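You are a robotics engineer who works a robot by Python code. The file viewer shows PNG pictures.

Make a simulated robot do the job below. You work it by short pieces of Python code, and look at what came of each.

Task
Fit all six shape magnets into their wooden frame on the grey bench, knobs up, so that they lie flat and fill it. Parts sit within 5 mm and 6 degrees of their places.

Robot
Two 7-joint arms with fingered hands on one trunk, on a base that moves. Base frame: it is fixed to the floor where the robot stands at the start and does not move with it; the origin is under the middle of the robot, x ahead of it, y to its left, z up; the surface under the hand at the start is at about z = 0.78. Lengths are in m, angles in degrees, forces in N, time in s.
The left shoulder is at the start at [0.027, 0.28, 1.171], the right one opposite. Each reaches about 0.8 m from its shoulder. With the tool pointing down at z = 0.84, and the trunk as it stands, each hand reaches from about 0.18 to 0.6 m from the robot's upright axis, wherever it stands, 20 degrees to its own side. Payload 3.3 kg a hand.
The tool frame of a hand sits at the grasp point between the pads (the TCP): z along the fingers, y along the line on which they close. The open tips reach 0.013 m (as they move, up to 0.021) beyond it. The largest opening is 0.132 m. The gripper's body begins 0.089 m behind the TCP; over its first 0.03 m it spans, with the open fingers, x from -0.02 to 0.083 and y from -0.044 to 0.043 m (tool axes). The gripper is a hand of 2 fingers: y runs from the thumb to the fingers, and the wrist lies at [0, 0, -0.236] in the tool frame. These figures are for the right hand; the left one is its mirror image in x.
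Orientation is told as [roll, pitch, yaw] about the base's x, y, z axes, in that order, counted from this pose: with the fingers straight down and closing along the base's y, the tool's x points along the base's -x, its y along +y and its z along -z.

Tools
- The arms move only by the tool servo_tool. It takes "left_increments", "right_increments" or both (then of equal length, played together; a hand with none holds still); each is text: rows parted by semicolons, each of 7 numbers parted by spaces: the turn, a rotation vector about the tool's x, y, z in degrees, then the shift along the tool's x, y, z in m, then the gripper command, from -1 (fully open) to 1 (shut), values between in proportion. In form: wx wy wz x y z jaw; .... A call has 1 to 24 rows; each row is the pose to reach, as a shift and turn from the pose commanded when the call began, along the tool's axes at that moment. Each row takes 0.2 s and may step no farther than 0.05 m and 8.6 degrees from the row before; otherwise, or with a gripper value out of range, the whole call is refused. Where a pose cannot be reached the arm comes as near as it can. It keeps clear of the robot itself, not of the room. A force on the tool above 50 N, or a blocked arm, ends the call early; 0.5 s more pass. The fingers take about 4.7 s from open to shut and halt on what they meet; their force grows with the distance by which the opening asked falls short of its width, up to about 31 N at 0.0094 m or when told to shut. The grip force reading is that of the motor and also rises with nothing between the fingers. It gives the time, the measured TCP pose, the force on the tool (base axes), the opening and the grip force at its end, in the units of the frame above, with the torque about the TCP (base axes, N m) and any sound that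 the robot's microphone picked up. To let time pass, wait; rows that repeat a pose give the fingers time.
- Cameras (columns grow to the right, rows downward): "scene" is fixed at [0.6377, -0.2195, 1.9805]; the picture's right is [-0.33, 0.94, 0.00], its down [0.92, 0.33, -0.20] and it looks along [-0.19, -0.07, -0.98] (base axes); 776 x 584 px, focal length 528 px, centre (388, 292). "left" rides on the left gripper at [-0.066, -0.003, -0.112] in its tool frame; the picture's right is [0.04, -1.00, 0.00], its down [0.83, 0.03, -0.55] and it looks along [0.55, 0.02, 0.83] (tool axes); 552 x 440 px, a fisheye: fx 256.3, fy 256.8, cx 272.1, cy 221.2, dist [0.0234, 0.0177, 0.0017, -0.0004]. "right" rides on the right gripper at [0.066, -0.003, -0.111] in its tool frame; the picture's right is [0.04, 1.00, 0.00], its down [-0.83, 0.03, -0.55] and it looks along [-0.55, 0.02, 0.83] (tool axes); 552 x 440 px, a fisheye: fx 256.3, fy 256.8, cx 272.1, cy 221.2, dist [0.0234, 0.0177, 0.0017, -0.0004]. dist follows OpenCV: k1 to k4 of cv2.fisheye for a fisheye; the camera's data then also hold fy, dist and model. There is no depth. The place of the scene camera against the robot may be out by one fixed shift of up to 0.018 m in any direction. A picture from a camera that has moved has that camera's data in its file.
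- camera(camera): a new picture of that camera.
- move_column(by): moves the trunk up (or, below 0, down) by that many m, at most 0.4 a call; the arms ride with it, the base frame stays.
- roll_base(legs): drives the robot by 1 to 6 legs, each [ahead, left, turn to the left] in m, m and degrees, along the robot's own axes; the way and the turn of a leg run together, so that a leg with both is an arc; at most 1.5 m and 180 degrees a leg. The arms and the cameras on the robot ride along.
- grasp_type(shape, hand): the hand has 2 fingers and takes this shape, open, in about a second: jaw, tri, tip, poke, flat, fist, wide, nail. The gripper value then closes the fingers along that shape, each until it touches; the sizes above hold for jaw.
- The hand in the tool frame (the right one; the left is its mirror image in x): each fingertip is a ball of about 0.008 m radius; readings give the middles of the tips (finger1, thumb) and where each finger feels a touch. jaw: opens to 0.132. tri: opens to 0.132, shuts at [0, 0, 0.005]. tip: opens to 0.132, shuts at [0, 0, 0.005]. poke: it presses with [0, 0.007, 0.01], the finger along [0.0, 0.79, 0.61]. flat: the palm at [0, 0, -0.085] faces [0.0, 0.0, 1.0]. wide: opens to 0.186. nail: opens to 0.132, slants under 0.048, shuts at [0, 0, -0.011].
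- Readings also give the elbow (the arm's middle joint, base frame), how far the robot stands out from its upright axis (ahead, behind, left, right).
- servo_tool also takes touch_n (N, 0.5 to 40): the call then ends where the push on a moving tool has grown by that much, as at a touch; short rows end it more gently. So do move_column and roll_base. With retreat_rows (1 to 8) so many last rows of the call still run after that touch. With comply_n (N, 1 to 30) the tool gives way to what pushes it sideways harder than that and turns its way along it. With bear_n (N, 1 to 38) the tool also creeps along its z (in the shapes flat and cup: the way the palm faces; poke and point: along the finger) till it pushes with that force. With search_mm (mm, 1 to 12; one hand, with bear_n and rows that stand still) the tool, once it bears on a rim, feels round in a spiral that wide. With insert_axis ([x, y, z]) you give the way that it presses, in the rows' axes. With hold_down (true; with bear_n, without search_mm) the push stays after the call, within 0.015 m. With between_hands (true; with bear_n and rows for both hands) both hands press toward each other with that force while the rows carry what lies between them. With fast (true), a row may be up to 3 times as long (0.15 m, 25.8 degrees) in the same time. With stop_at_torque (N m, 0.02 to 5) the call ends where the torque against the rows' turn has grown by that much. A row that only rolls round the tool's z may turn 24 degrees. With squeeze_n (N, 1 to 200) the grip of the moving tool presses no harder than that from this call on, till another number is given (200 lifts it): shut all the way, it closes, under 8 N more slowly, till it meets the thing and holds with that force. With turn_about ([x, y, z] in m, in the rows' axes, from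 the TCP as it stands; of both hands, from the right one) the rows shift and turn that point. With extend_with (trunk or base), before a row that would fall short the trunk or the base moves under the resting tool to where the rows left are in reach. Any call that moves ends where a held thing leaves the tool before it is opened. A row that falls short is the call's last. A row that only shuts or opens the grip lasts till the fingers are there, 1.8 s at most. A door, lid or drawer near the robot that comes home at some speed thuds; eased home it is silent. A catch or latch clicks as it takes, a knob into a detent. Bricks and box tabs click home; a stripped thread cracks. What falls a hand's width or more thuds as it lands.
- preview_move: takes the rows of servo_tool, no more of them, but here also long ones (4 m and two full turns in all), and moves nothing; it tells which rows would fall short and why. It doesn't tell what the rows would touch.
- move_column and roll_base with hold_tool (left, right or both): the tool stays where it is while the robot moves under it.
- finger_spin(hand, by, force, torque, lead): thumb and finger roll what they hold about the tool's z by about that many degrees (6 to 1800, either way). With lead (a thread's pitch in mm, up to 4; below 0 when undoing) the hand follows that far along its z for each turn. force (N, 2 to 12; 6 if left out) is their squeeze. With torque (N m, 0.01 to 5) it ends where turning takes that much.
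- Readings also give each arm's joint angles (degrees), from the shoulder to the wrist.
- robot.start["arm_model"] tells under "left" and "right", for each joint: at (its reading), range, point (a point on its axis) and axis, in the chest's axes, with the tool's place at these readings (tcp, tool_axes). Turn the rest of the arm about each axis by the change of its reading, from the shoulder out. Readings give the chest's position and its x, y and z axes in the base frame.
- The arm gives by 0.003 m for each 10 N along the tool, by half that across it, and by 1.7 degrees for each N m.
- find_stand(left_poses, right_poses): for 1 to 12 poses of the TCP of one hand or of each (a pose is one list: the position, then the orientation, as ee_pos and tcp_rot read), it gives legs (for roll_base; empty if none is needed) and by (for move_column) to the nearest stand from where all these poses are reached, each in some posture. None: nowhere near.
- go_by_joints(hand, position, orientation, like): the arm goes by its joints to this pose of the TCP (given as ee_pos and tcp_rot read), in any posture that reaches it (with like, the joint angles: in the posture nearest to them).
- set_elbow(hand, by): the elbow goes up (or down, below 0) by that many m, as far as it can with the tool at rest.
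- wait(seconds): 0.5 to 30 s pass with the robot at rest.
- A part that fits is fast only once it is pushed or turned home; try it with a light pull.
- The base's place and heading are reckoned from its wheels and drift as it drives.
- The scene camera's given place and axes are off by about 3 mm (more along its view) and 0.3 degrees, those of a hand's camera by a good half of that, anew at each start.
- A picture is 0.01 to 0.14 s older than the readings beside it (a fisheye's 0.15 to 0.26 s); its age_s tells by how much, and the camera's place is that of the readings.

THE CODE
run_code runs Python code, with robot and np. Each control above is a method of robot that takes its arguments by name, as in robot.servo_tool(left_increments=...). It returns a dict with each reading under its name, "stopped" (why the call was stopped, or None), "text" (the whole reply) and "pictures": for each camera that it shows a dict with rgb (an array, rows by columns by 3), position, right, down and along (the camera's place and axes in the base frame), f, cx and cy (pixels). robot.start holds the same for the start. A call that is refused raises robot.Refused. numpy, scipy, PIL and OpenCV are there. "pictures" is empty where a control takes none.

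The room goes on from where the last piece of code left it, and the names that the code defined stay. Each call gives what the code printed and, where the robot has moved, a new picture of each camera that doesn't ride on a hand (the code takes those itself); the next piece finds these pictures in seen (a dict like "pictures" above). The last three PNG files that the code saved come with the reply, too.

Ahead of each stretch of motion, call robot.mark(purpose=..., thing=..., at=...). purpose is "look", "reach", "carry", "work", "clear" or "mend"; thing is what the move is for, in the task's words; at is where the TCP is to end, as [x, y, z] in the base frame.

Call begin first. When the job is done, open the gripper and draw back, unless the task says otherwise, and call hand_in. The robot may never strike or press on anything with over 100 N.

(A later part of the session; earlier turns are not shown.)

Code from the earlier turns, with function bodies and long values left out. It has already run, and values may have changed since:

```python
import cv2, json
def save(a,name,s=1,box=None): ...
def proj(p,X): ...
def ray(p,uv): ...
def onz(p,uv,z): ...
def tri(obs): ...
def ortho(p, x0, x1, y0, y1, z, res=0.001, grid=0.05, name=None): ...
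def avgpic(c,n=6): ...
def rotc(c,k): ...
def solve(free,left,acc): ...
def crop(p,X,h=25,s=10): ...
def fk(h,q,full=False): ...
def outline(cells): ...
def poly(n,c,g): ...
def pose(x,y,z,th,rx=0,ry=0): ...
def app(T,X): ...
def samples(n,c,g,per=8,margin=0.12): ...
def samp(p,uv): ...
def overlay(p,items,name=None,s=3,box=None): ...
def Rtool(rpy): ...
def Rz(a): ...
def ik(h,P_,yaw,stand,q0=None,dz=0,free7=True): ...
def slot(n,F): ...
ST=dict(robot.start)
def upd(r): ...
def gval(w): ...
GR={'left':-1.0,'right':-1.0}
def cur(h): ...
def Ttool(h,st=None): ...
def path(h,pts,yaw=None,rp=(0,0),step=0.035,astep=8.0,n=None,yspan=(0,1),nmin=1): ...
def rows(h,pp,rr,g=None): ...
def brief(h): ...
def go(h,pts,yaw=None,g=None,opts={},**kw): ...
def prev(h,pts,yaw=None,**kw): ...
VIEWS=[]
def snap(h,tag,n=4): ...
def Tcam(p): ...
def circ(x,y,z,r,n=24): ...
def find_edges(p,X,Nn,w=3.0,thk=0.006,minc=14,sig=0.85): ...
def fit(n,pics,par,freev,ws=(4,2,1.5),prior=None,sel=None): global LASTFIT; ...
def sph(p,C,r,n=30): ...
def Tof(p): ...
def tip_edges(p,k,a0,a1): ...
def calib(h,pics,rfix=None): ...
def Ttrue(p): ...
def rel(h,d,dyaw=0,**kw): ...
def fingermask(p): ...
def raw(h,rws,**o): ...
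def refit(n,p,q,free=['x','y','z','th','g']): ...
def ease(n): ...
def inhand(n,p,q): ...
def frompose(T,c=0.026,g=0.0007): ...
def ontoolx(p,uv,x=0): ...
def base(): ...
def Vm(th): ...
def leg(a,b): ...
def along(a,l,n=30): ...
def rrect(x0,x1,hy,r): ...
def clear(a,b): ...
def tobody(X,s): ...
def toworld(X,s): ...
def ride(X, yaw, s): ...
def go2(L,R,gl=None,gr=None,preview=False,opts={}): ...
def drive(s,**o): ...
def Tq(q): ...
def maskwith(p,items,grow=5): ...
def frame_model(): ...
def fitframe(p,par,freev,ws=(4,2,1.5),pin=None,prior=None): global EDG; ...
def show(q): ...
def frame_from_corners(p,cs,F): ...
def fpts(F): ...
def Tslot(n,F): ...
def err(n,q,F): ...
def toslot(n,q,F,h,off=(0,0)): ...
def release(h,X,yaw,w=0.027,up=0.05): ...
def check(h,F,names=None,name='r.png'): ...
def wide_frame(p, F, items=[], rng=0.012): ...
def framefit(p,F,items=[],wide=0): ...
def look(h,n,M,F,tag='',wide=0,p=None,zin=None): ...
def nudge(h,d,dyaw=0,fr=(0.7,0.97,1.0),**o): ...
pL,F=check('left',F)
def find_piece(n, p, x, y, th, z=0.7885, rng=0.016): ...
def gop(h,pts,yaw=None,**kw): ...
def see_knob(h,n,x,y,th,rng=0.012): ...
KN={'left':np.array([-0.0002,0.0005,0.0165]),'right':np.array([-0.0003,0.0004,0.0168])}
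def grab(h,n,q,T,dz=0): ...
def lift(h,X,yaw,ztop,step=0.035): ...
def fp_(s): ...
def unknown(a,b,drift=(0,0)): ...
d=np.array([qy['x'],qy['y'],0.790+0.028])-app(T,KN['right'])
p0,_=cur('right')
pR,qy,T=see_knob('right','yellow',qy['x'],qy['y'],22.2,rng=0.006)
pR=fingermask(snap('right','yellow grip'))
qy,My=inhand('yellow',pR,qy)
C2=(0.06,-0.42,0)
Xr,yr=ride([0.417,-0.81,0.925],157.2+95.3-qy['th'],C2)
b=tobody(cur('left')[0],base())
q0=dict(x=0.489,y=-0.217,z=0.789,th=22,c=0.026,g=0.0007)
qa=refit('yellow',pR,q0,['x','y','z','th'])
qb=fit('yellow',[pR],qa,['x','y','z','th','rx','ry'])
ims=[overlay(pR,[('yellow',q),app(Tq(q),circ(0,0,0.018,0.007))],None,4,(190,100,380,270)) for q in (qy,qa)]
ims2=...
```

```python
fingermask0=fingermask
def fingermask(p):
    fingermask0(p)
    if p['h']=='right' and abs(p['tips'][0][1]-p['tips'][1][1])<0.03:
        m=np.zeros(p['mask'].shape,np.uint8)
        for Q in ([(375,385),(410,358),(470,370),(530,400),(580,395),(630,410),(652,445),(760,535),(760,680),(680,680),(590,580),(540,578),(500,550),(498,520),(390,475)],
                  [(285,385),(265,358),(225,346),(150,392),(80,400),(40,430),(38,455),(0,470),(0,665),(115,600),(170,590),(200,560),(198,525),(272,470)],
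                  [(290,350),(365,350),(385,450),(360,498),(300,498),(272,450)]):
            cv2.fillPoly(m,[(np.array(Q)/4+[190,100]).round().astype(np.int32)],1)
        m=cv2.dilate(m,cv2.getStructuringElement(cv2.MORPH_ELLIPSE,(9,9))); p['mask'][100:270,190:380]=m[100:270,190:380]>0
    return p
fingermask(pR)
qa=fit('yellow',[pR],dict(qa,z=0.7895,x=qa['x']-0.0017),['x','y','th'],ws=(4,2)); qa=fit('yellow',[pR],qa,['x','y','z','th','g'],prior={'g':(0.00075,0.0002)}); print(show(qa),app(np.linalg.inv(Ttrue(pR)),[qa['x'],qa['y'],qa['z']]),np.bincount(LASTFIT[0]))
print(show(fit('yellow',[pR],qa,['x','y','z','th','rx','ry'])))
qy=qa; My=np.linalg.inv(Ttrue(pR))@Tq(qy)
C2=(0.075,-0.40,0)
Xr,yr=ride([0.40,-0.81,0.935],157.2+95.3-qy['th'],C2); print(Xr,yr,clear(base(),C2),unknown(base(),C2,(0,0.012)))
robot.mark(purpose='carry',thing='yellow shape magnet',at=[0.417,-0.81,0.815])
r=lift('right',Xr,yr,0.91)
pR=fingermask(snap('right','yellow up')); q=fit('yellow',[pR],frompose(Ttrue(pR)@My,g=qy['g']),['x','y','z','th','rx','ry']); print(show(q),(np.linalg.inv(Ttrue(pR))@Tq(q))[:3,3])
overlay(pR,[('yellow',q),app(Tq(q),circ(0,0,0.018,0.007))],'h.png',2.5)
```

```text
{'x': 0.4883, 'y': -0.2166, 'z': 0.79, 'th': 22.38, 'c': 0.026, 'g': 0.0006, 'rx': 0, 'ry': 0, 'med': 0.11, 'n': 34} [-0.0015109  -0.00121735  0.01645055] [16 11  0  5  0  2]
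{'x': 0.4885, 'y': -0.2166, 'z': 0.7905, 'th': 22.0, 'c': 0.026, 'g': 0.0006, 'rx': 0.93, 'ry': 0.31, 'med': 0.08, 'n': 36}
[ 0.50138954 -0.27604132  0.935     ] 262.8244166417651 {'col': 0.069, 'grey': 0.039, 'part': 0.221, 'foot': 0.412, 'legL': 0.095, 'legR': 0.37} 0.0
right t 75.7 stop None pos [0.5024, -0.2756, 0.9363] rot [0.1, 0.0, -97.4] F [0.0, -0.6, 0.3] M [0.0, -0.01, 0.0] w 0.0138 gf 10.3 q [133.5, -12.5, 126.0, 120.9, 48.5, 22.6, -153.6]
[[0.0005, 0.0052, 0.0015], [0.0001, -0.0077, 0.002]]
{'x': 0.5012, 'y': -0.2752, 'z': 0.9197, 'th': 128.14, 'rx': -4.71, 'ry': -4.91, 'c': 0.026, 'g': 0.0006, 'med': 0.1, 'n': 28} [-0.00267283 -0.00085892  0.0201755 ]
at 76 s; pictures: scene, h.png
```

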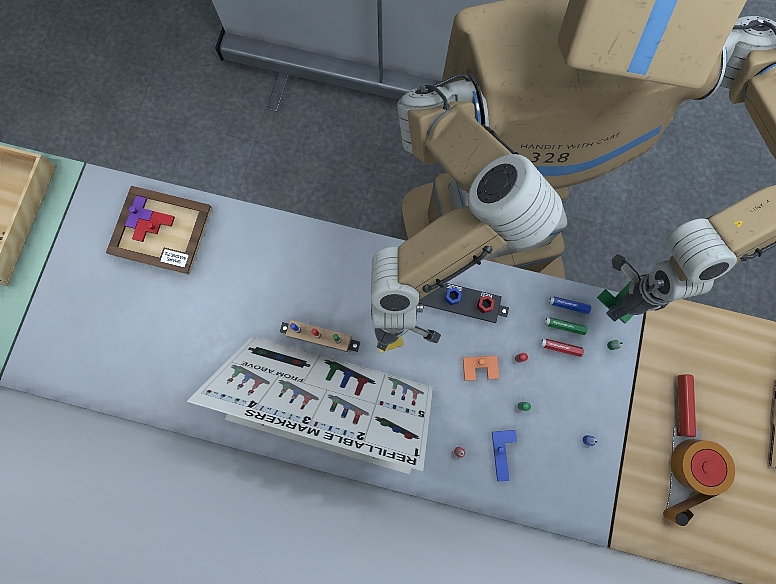

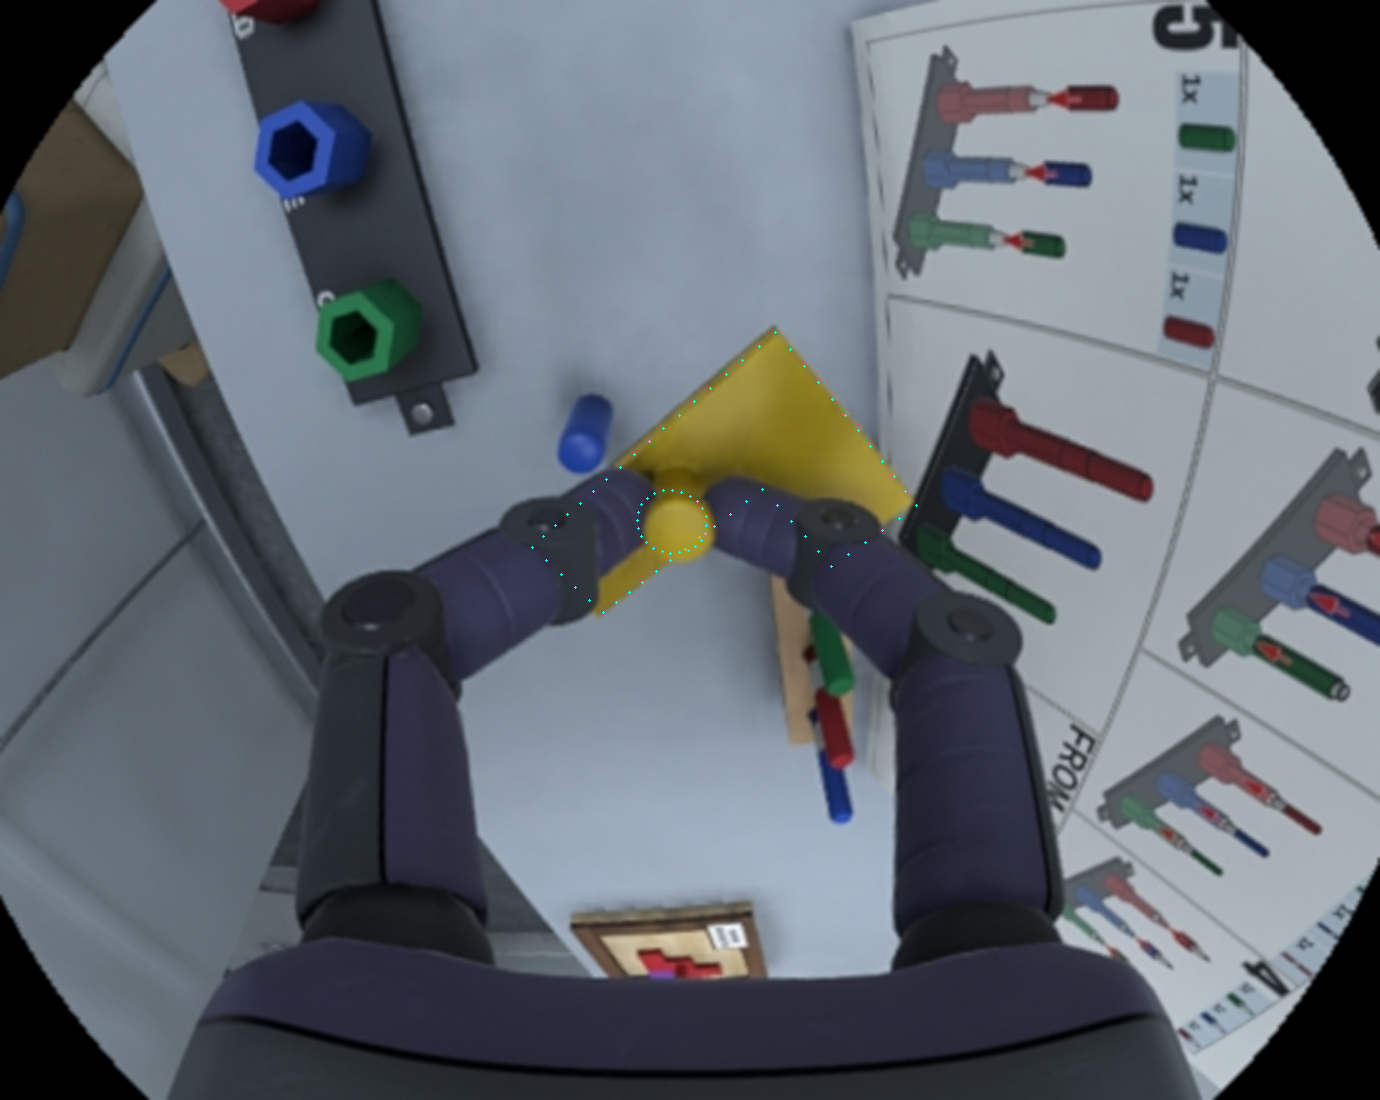

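```python
ph=[v for v in VIEWS if v['tag']=='yellow hover'][0]
X,e=tri([(ph,np.array([1228,113])/2.5),(pR,np.array([838,683])/2.5)]); print(X,e); assert X[2]<0.90
r=drive(C2)
pR,qy,My,F=look('right','yellow',My,dict(F,x=0.447,y=-0.877,z=0.802,rx=0,ry=0,th=5.2),'over frame',wide=0.018,zin=0.0165)
```

```text
[ 0.55018637 -0.38101757  0.88461355] [[-3.1, -0.5], [-0.2, 2.2]]
leg [-1.70e-02 -3.05e-01 -3.27e+01] -> [ 0.0789 -0.4086  0.4   ] None
left t 78.2 stop None pos [0.4584, -0.3501, 0.9122] rot [-0.1, 0.3, -149.3] F [0.7, 0.2, -0.3] M [0.04, 0.0, 0.02] w 0.0082 gf 4.6 q [113.2, -2.5, -109.2, 87.9, -70.9, 21.5, 120.9]
right t 78.2 stop None pos [0.4055, -0.8137, 0.9358] rot [0.0, -0.1, -129.5] F [-0.4, 0.1, 0.0] M [0.04, 0.01, -0.02] w 0.0126 gf 10.3 q [133.4, -12.6, 126.0, 120.8, 48.5, 22.8, -153.9]
yellow {'x': 0.405, 'y': -0.8135, 'z': 0.9234, 'th': 96.36, 'rx': 0.58, 'ry': 0.85, 'c': 0.026, 'g': 0.0007, 'med': 0.13, 'n': 31} in tool [-1.2  -1.68 16.55]
frame {'x': 0.4467, 'y': -0.8787, 'z': 0.802, 'th': 5.07, 'c': 0.026, 'g': -0.0002, 'rx': 0.52, 'ry': 0.17, 'med': 0.12, 'n': 137, 'w': 0.0196} {0: (9, -0.2), 1: (20, -0.0), 2: (2, 0.33), 3: (1, 0.31), 4: (20, -0.17), 5: (4, 0.24), 10: (13, 0.11), 11: (30, -0.1), 12: (23, 0.03), 13: (15, -0.19)}
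  (n 36 med 0.15)  red against its place (mm, deg): {'dx': 0.25, 'dy': 0.35, 'dz': -0.8, 'dth': -0.37, 'rx': 0.0, 'ry': 0.0}
  (n 17 med 0.09)  purple against its place (mm, deg): {'dx': -0.26, 'dy': -0.26, 'dz': -0.8, 'dth': -0.89, 'rx': 0.0, 'ry': 0.0}
  yellow against its place (mm, deg): {'dx': -10.03, 'dy': 4.78, 'dz': 120.66, 'dth': 1.29, 'rx': 0.12, 'ry': 0.67}
at 78 s; pictures: scene, r.png
```

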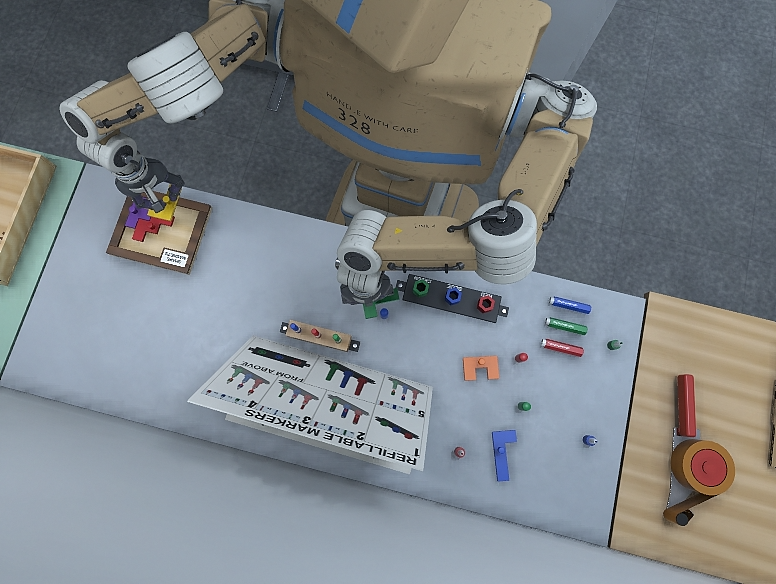

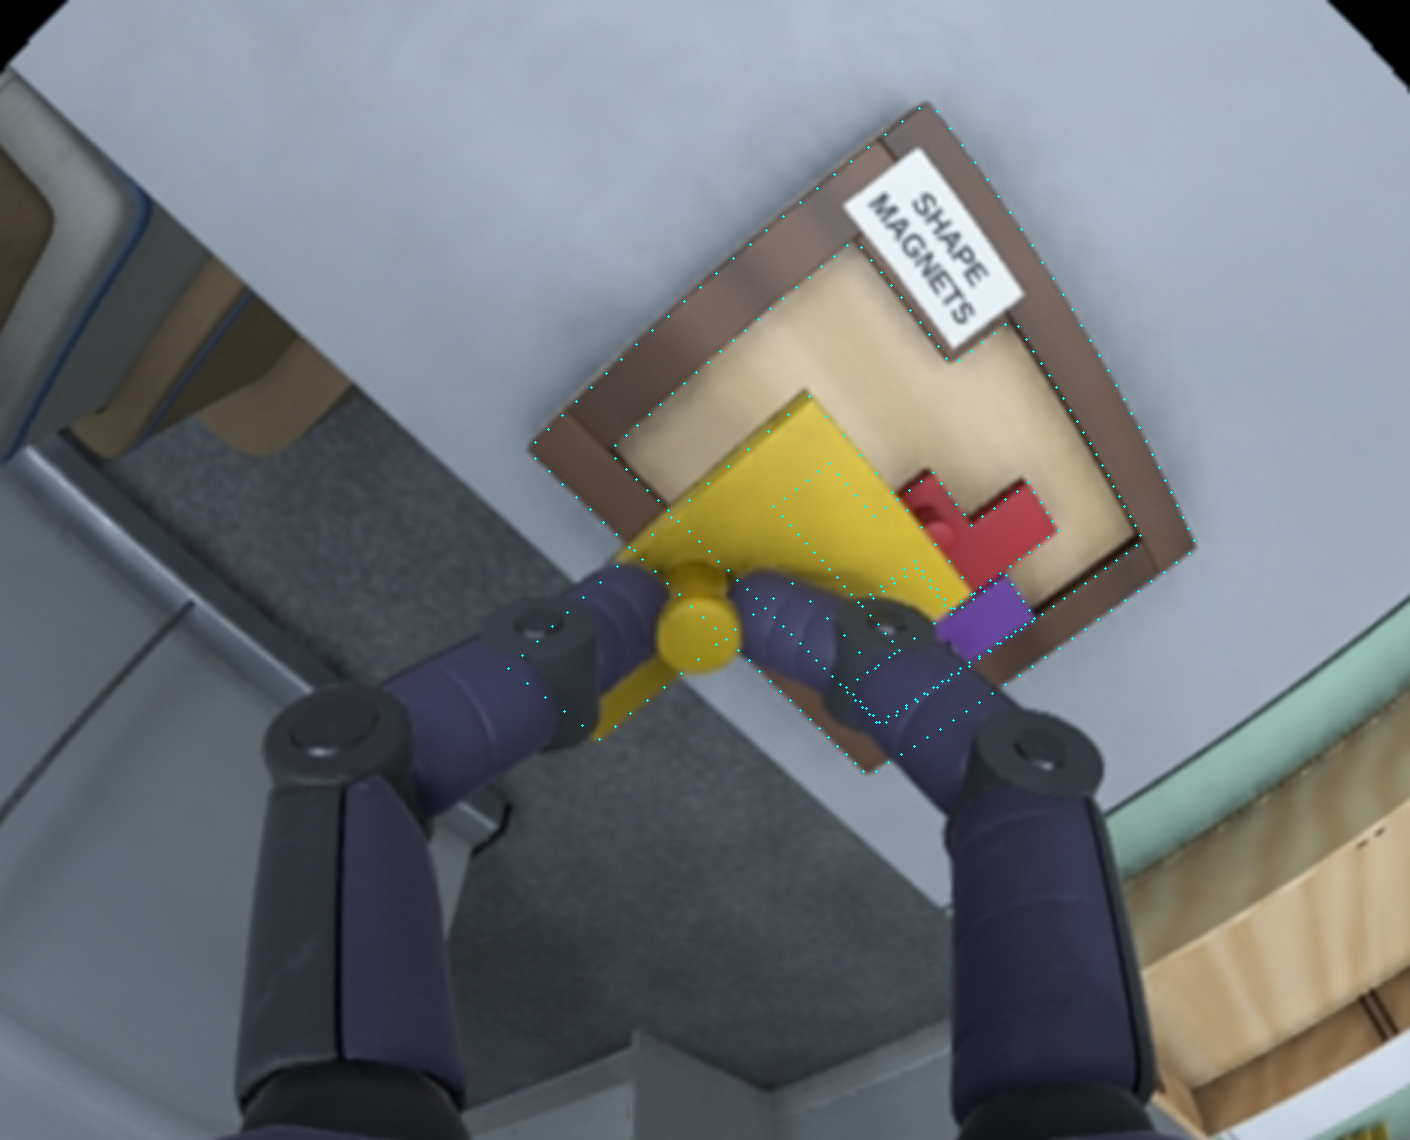

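```python
d,dy=toslot('yellow',qy,dict(F,rx=0,ry=0),0.012,(0.8,-0.8)); p0,r0=cur('right')
r=gop('right',[p0+[d[0],d[1],d[2]/2],p0+d],r0[2]+dy,rp=None,step=0.025)
pR,qy,My,F=look('right','yellow',My,dict(F,rx=0,ry=0),'hover',wide=0.005,zin=0.0165)
```

```text
yellow against its place (mm, deg): {'dx': -9.77, 'dy': 3.65, 'dz': 121.39, 'dth': 1.29, 'rx': 0.65, 'ry': 0.8}
right t 80.5 stop None pos [0.4167, -0.817, 0.8273] rot [0.0, 0.0, -130.5] F [-0.5, -0.1, 0.3] M [-0.02, -0.01, 0.01] w 0.0122 gf 10.2 q [114.2, -8.3, 130.9, 113.1, 47.8, 6.9, -148.5]
yellow {'x': 0.4161, 'y': -0.8157, 'z': 0.8145, 'th': 94.61, 'rx': 1.06, 'ry': 1.86, 'c': 0.026, 'g': 0.0007, 'med': 0.11, 'n': 33} in tool [-1.23 -1.61 16.54]
frame {'x': 0.4466, 'y': -0.8766, 'z': 0.8027, 'th': 5.03, 'c': 0.026, 'g': -0.0002, 'rx': 0.14, 'ry': 0.26, 'med': 0.1, 'n': 130, 'w': 0.0196} {0: (3, -0.62), 1: (20, -0.0), 2: (4, 0.92), 3: (10, 0.11), 4: (4, -0.03), 5: (16, 0.1), 10: (9, 0.03), 11: (30, 0.0), 12: (12, 0.08), 13: (22, -0.0)}
  (n 23 med 0.05)  red against its place (mm, deg): {'dx': 0.02, 'dy': -0.21, 'dz': -0.8, 'dth': 0.13, 'rx': 0.0, 'ry': 0.0}
  (n 31 med 0.19)  purple against its place (mm, deg): {'dx': -0.17, 'dy': -0.32, 'dz': -0.8, 'dth': 0.06, 'rx': 0.0, 'ry': 0.0}
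  yellow against its place (mm, deg): {'dx': 0.95, 'dy': -1.7, 'dz': 11.57, 'dth': -0.41, 'rx': 1.06, 'ry': 1.51}
at 81 s; pictures: scene, r.png
```

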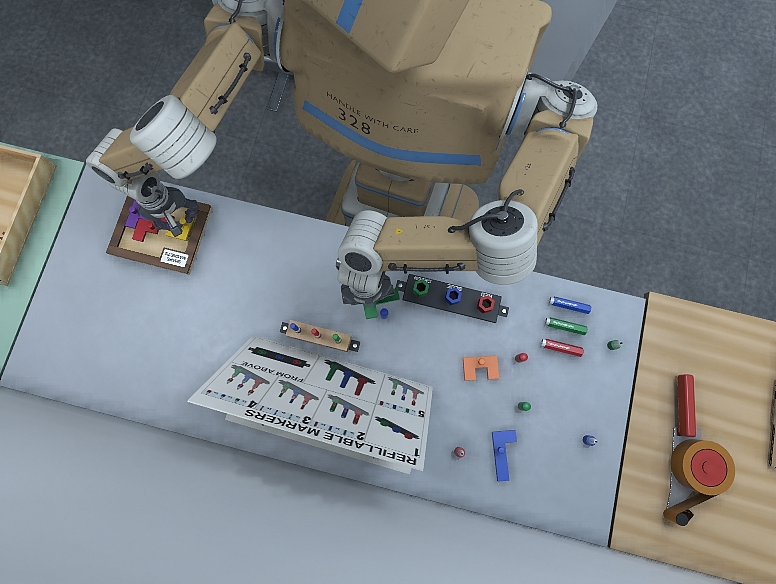

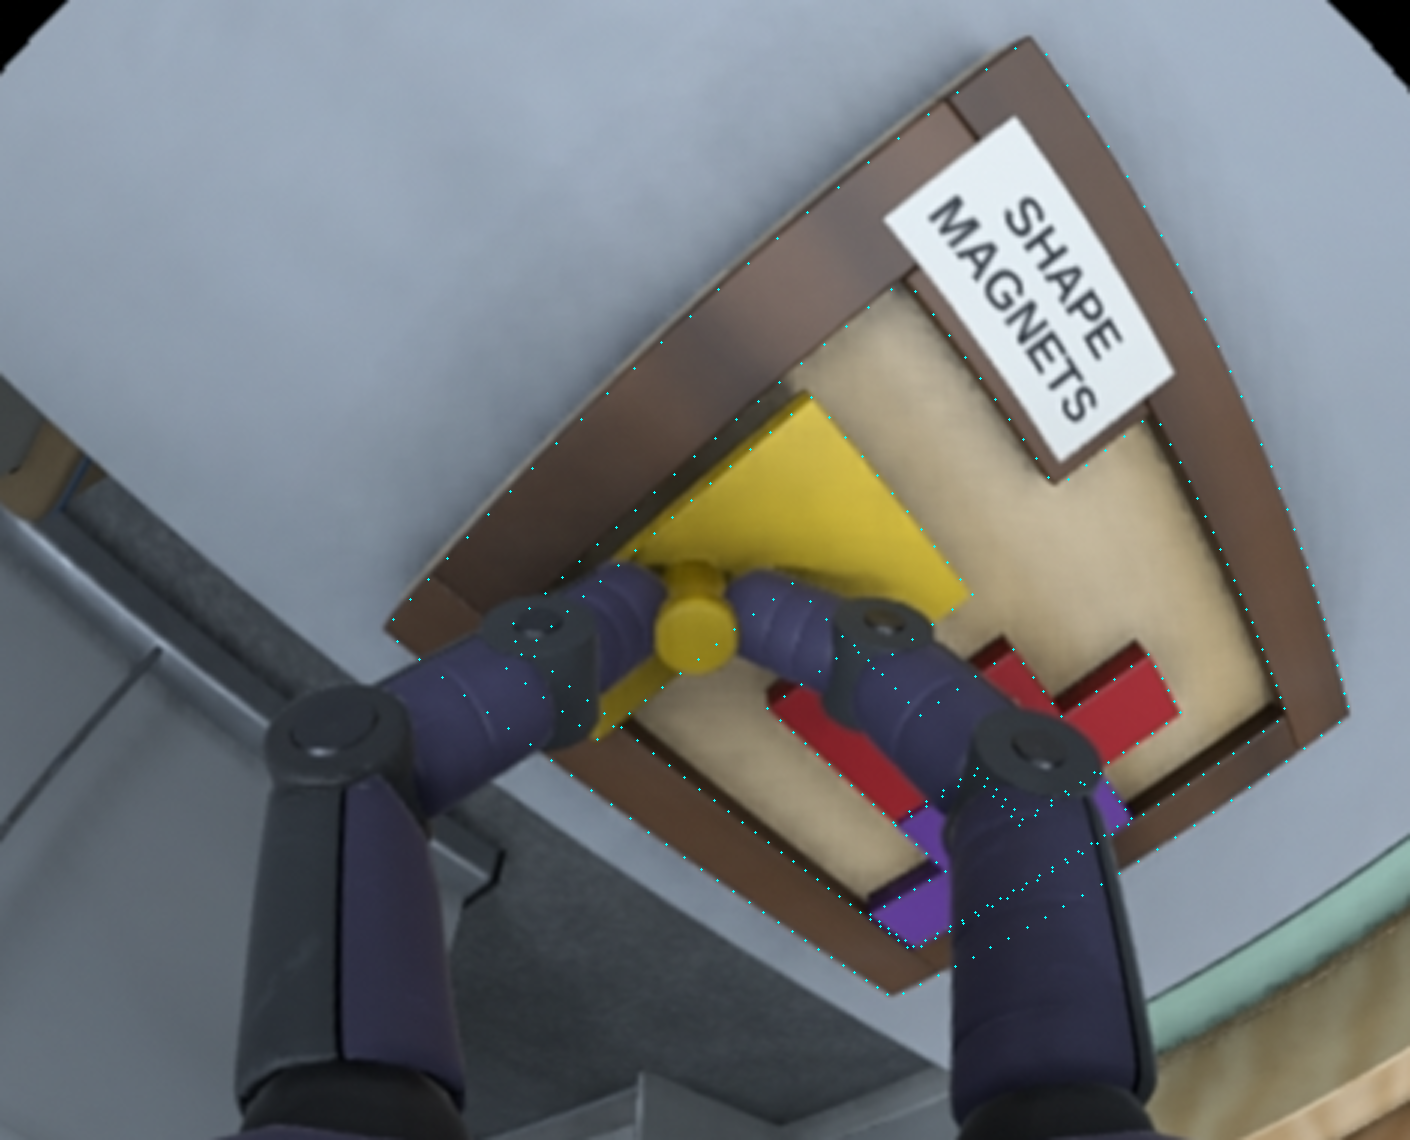

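```python
d,dy=toslot('yellow',qy,F,-0.0015,(0.0,0.0))
r=rel('right',[[d[0]*0.3,d[1]*0.4,d[2]*0.5],[d[0],d[1],d[2]*0.8],d],dy*0.5,step=0.0022,opts=dict(touch_n=2.5))
pR,qy,My,F=look('right','yellow',My,F,'down',wide=0.003,zin=0.0165)
```

```text
yellow against its place (mm, deg): {'dx': 0.95, 'dy': -1.7, 'dz': 11.57, 'dth': -0.41, 'rx': 1.06, 'ry': 1.51}
right t 83.0 stop stopped in row 9 (right hand): the force on the tool changed by as much as was asked; the commanded pose now lies on the row's line, as far along as the tool got pos [0.4154, -0.816, 0.8144] rot [0.1, 0.0, -130.5] F [0.7, 0.1, -0.3] M [-0.01, 0.0, 0.02] w 0.0121 gf 9.8 q [110.2, -9.6, 128.5, 112.2, 51.1, 4.2, -147.1]
yellow {'x': 0.4147, 'y': -0.8146, 'z': 0.8005, 'th': 93.9, 'rx': 0.76, 'ry': 0.76, 'c': 0.026, 'g': 0.0007, 'med': 0.12, 'n': 36} in tool [-1.2  -1.44 16.43]
frame {'x': 0.4464, 'y': -0.8762, 'z': 0.8015, 'th': 5.04, 'c': 0.026, 'g': -0.0002, 'rx': 0.23, 'ry': 0.27, 'med': 0.09, 'n': 136, 'w': 0.0196} {0: (5, -0.64), 1: (20, -0.09), 2: (4, 0.89), 3: (10, 0.14), 4: (3, -0.07), 5: (18, 0.09), 10: (9, 0.04), 11: (30, 0.01), 12: (13, -0.02), 13: (24, -0.0)}
  (n 22 med 0.06)  red against its place (mm, deg): {'dx': -0.07, 'dy': -0.23, 'dz': -0.8, 'dth': 0.07, 'rx': 0.0, 'ry': 0.0}
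  (n 22 med 0.08)  purple against its place (mm, deg): {'dx': -0.18, 'dy': 0.05, 'dz': -0.8, 'dth': 0.2, 'rx': 0.0, 'ry': 0.0}
  yellow against its place (mm, deg): {'dx': -0.17, 'dy': -0.82, 'dz': -1.4, 'dth': -1.13, 'rx': 0.57, 'ry': 0.44}
at 83 s; pictures: scene, r.png
```

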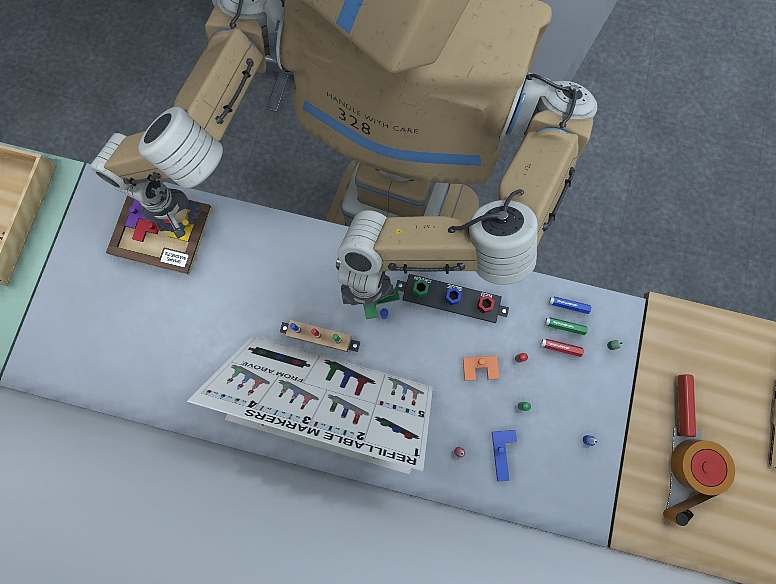

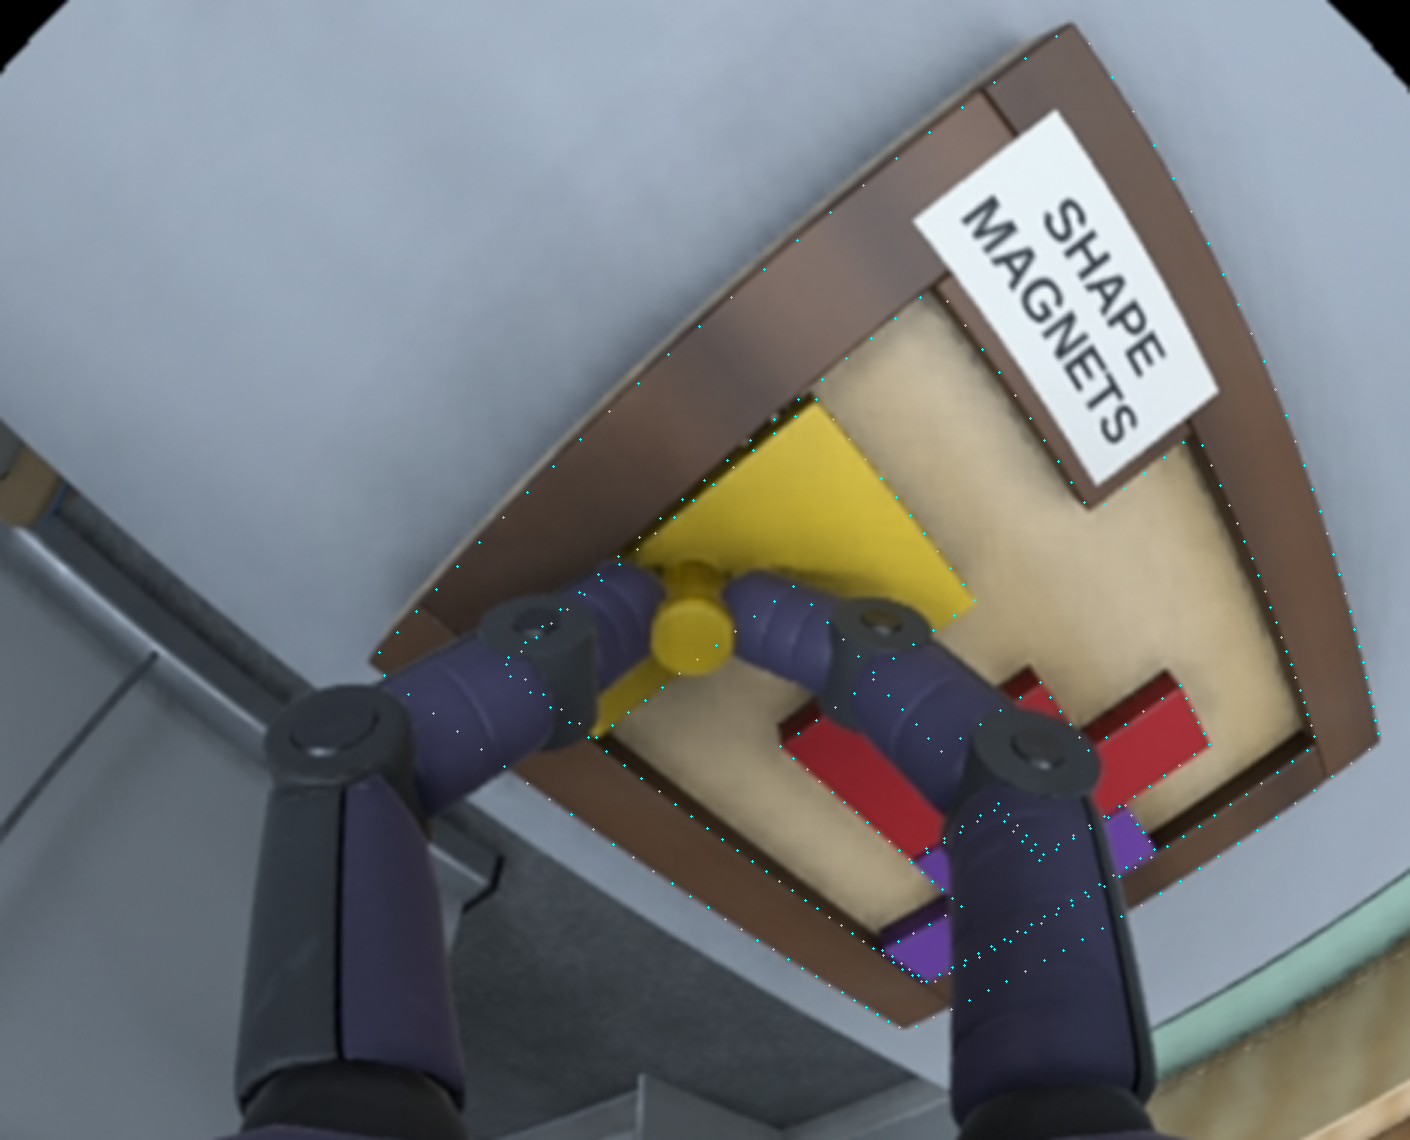

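```python
def flatfit(n,p,q,F):
    a=frompose(Tslot(n,F)@pose(0,0,-0.0009,0),g=0.0007); a.update(x=q['x'],y=q['y'],th=q['th']); a=fit(n,[p],a,['x','y','th'],ws=(2.5,1.5)); print(' flat fit n',a['n'],'med %.2f'%a['med'],end=''); err(n,a,F); return a
a=flatfit('yellow',pR,qy,F)
d,dy=toslot('yellow',a,F,-0.0009,(-0.05,0.15)); print(d,dy)
r=nudge('right',d,dy,fr=(0.7,0.95,0.99,1.0))
pR,qy,My,F=look('right','yellow',My,F,'down2',wide=0.003,zin=0.0163); a=flatfit('yellow',pR,qy,F)
```

```text
flat fit n 36 med 0.10  yellow against its place (mm, deg): {'dx': -0.11, 'dy': -0.64, 'dz': -0.9, 'dth': -1.07, 'rx': 0.0, 'ry': 0.0}
  yellow against its place (mm, deg): {'dx': -0.11, 'dy': -0.64, 'dz': -0.9, 'dth': -1.07, 'rx': 0.0, 'ry': 0.0}
[-8.11949221e-06  7.90633133e-04  8.90127356e-07] 1.0702275102993326
right t 83.9 stop None pos [0.4155, -0.8156, 0.8136] rot [0.1, 0.0, -129.7] F [0.1, 0.9, -0.3] M [-0.02, -0.01, -0.02] w 0.0121 gf 10.4 q [110.2, -9.7, 128.4, 112.1, 51.3, 4.4, -147.7]
yellow {'x': 0.4148, 'y': -0.814, 'z': 0.8026, 'th': 94.95, 'rx': 0.4, 'ry': 0.64, 'c': 0.026, 'g': 0.0007, 'med': 0.07, 'n': 36} in tool [-1.29 -1.68 16.25]
frame {'x': 0.4464, 'y': -0.8761, 'z': 0.8026, 'th': 4.99, 'c': 0.026, 'g': -0.0002, 'rx': 0.15, 'ry': 0.26, 'med': 0.09, 'n': 134, 'w': 0.0196} {0: (4, -0.69), 1: (20, -0.04), 2: (5, 1.03), 3: (10, 0.13), 4: (3, -0.08), 5: (17, 0.09), 10: (9, 0.04), 11: (30, 0.0), 12: (12, -0.02), 13: (24, -0.0)}
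  (n 22 med 0.02)  red against its place (mm, deg): {'dx': -0.04, 'dy': -0.25, 'dz': -0.8, 'dth': 0.13, 'rx': 0.0, 'ry': 0.0}
  (n 27 med 0.10)  purple against its place (mm, deg): {'dx': -0.16, 'dy': 0.07, 'dz': -0.8, 'dth': 0.24, 'rx': 0.0, 'ry': 0.0}
  yellow against its place (mm, deg): {'dx': -0.08, 'dy': -0.42, 'dz': -0.36, 'dth': -0.03, 'rx': 0.28, 'ry': 0.36}
 flat fit n 36 med 0.09  yellow against its place (mm, deg): {'dx': -0.07, 'dy': -0.57, 'dz': -0.9, 'dth': 0.09, 'rx': 0.0, 'ry': 0.0}
at 84 s; pictures: scene, r.png
```

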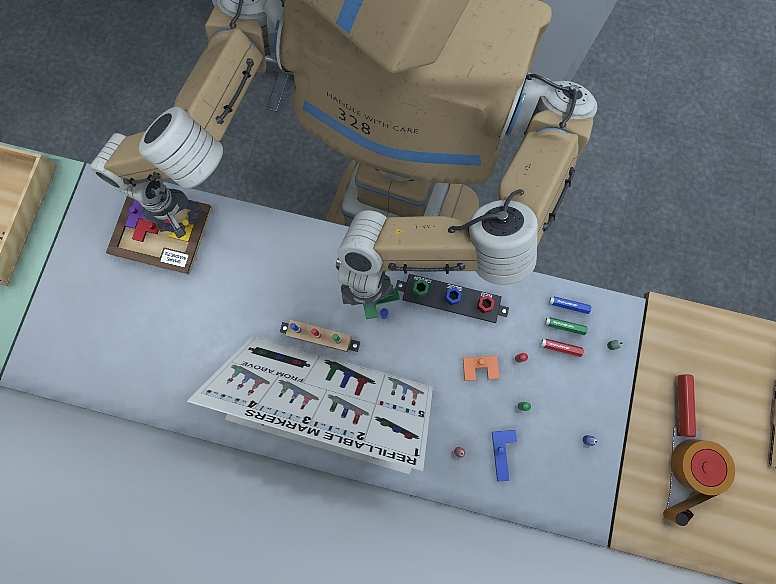

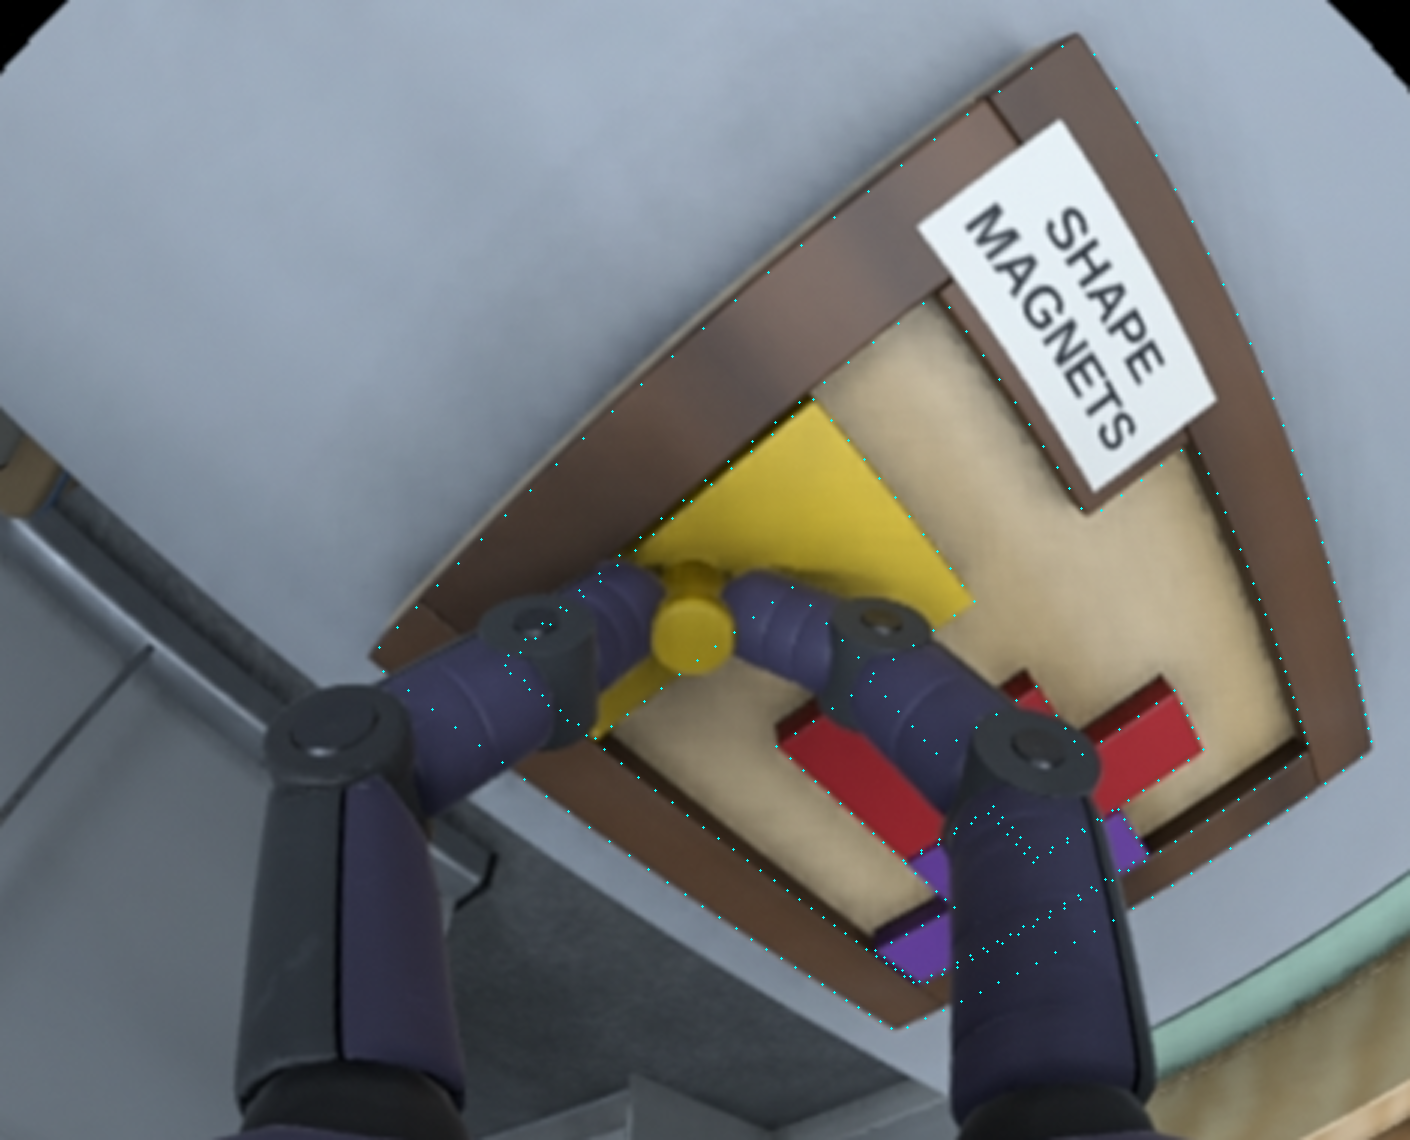

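```python
d,dy=toslot('yellow',a,F,-0.0009,(-0.07,0.3))
r=nudge('right',d,0,fr=(0.9,0.99,1.0))
pR,qy,My,F=look('right','yellow',My,F,'down3',wide=0.003,zin=0.0163); a=flatfit('yellow',pR,qy,F)
A3=(0.07,-0.2,-30)
for B3 in [(0.0,-0.06,52),(0.0,-0.1,58),(0.02,-0.14,62),(0.02,-0.18,68)]:
    print(B3,unknown(A3,B3,(0,0.012)),clear(A3,B3),clear(B3,(0.08,-0.52,0)),ik('right',[0.488,-0.07,0.80],230+B3[2],B3),tobody([0.488,-0.07,0.92],np.array(B3)).round(3))
```

```text
yellow against its place (mm, deg): {'dx': -0.07, 'dy': -0.57, 'dz': -0.9, 'dth': 0.09, 'rx': 0.0, 'ry': 0.0}
right t 84.6 stop None pos [0.4151, -0.8143, 0.8128] rot [0.1, 0.0, -129.7] F [0.5, 0.0, 0.5] M [-0.02, -0.05, 0.0] w 0.0121 gf 9.6 q [110.1, -9.8, 128.4, 112.2, 51.2, 4.2, -147.7]
yellow {'x': 0.4146, 'y': -0.8128, 'z': 0.8001, 'th': 94.63, 'rx': 0.15, 'ry': -0.1, 'c': 0.026, 'g': 0.0007, 'med': 0.08, 'n': 36} in tool [-1.15 -1.4  16.26]
frame {'x': 0.4464, 'y': -0.8755, 'z': 0.801, 'th': 4.9, 'c': 0.026, 'g': -0.0002, 'rx': 0.1, 'ry': 0.23, 'med': 0.09, 'n': 138, 'w': 0.0196} {0: (5, -0.64), 1: (20, -0.01), 2: (5, 1.02), 3: (10, 0.13), 4: (3, 0.12), 5: (18, 0.1), 10: (10, 0.04), 11: (30, -0.0), 12: (13, 0.08), 13: (24, -0.01)}
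  (n 22 med 0.02)  red against its place (mm, deg): {'dx': -0.04, 'dy': -0.22, 'dz': -0.8, 'dth': 0.14, 'rx': 0.0, 'ry': -0.0}
  (n 24 med 0.08)  purple against its place (mm, deg): {'dx': -0.2, 'dy': -0.19, 'dz': -0.8, 'dth': 0.16, 'rx': 0.0, 'ry': -0.0}
  yellow against its place (mm, deg): {'dx': -0.33, 'dy': 0.17, 'dz': -1.11, 'dth': -0.27, 'rx': 0.02, 'ry': -0.34}
 flat fit n 36 med 0.08  yellow against its place (mm, deg): {'dx': -0.32, 'dy': 0.24, 'dz': -0.9, 'dth': -0.4, 'rx': 0.0, 'ry': -0.0}
(0.0, -0.06, 52) 0.0 {'col': 0.044, 'grey': 0.009, 'part': 0.208, 'foot': 0.652, 'legL': 0.021, 'legR': 0.528} {'col': 0.035, 'grey': 0.001, 'part': 0.208, 'foot': 0.305, 'legL': 0.095, 'legR': 0.252} (array([ 105.,  -15.,  126.,  121.,   55.,   -5., -151.]), 0.0) [ 0.293 -0.391  0.92 ]
(0.0, -0.1, 58) 0.0 {'col': 0.046, 'grey': 0.01, 'part': 0.209, 'foot': 0.63, 'legL': 0.043, 'legR': 0.528} {'col': 0.033, 'grey': -0.001, 'part': 0.209, 'foot': 0.305, 'legL': 0.118, 'legR': 0.252} (array([ 106.,  -13.,  127.,  123.,   55.,   -5., -154.]), 0.0) [ 0.284 -0.398  0.92 ]
(0.02, -0.14, 62) 0.0 {'col': 0.047, 'grey': 0.011, 'part': 0.229, 'foot': 0.606, 'legL': 0.062, 'legR': 0.528} {'col': 0.027, 'grey': -0.008, 'part': 0.229, 'foot': 0.305, 'legL': 0.139, 'legR': 0.252} (array([ 104.,  -17.,  125.,  125.,   57.,   -7., -152.]), 0.0) [ 0.282 -0.38   0.92 ]
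(0.02, -0.18, 68) 0.0 {'col': 0.047, 'grey': 0.011, 'part': 0.227, 'foot': 0.582, 'legL': 0.083, 'legR': 0.528} {'col': 0.028, 'grey': -0.008, 'part': 0.234, 'foot': 0.305, 'legL': 0.166, 'legR': 0.252} (array([ 105.,  -14.,  126.,  124.,   56.,   -7., -154.]), 0.0) [ 0.277 -0.393  0.92 ]
at 85 s; pictures: scene, r.png
```

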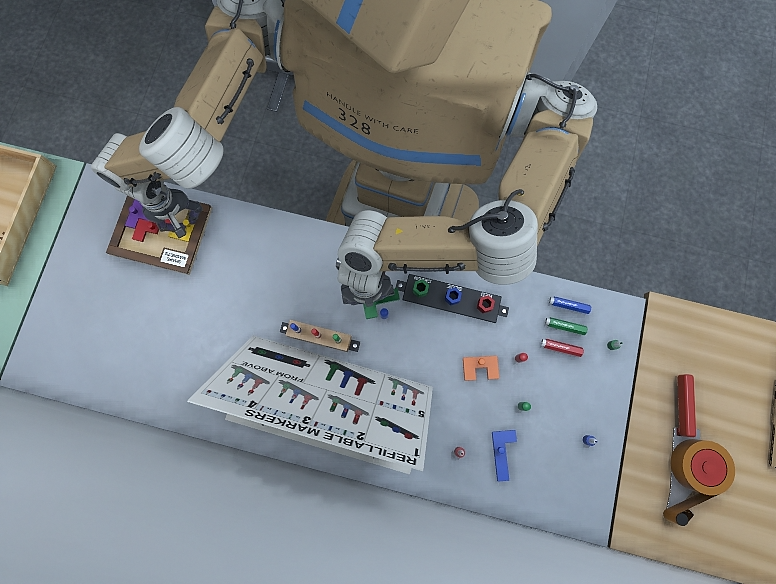

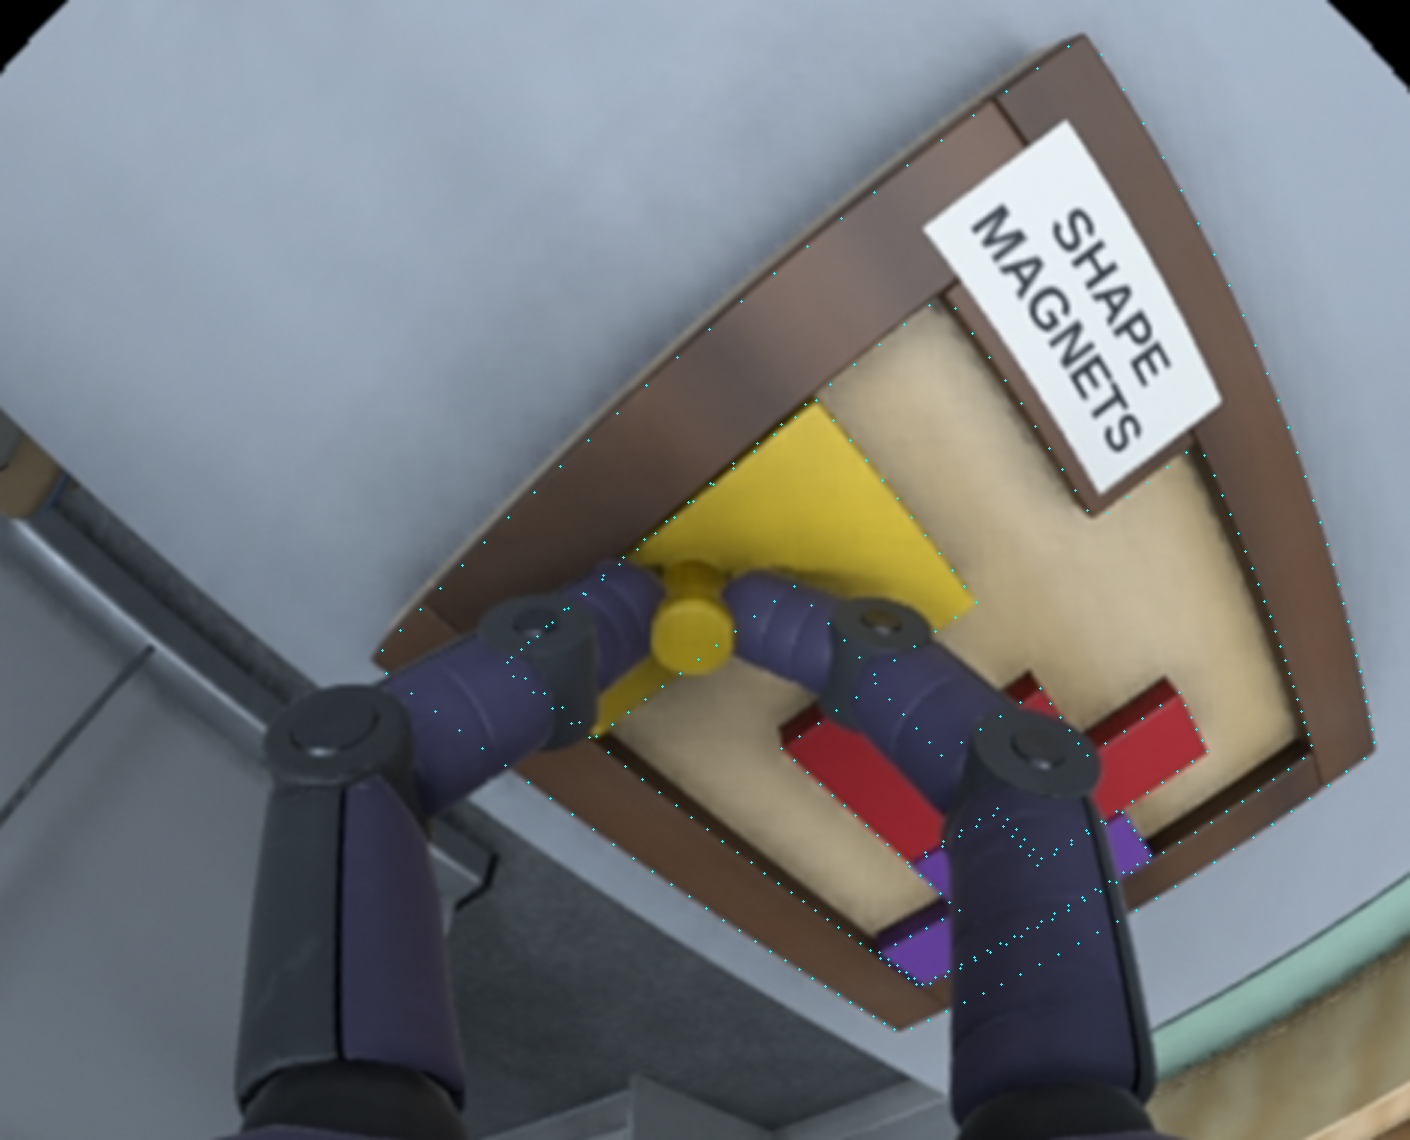

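```python
B3=(-0.01,-0.06,50)
X,y=ride([0.488,-0.07,0.92],280,B3); print(X,y,cur('right'))
robot.mark(purpose='clear',thing='yellow shape magnet',at=X.tolist())
r=release('right',X,y); assert r is not None; DONE=['red','purple','yellow']
pR,F=check('right',F,name='c.png')
D2=(0.103,-0.755,-25); print(clear(base(),D2),unknown(base(),D2,(0,0.012)))
b=tobody(cur('left')[0],base()); print(np.array([toworld(b,s) for s in along(base(),leg(base(),D2),6)]).round(3))
```

```text
[ 0.39414833 -0.79392728  0.92      ] 230.4 (array([ 0.4151, -0.8143,  0.8128]), array([1.000e-01, 0.000e+00, 2.303e+02]))
right t 87.7 stop None pos [0.3942, -0.7934, 0.9205] rot [0.0, 0.1, -129.7] F [-0.5, -0.6, 0.3] M [0.0, -0.01, -0.01] w 0.0271 gf 0.0 q [129.5, -17.2, 123.9, 125.2, 52.9, 17.7, -153.1]
frame {'x': 0.4455, 'y': -0.876, 'z': 0.803, 'th': 4.98, 'c': 0.026, 'g': -0.0002, 'rx': 0.52, 'ry': 0.43, 'med': 0.1, 'n': 125, 'w': 0.0196}
  n 59 med 0.09  red against its place (mm, deg): {'dx': 0.24, 'dy': 0.41, 'dz': -0.8, 'dth': -0.11, 'rx': -0.0, 'ry': 0.0}
  n 5 med 0.0  purple against its place (mm, deg): {'dx': -0.16, 'dy': -0.34, 'dz': -0.8, 'dth': -1.63, 'rx': -0.0, 'ry': 0.0}
  n 80 med 0.11  yellow against its place (mm, deg): {'dx': -0.35, 'dy': 0.9, 'dz': -0.81, 'dth': -0.48, 'rx': -0.0, 'ry': -0.0}
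{'col': 0.045, 'grey': 0.012, 'part': 0.26, 'foot': 0.173, 'legL': 0.337, 'legR': 0.078} 0.0
[[ 0.459 -0.349  0.912]
 [ 0.48  -0.45   0.912]
 [ 0.491 -0.554  0.912]
 [ 0.494 -0.658  0.912]
 [ 0.487 -0.761  0.912]
 [ 0.472 -0.864  0.912]]
at 88 s; pictures: scene, c.png
```

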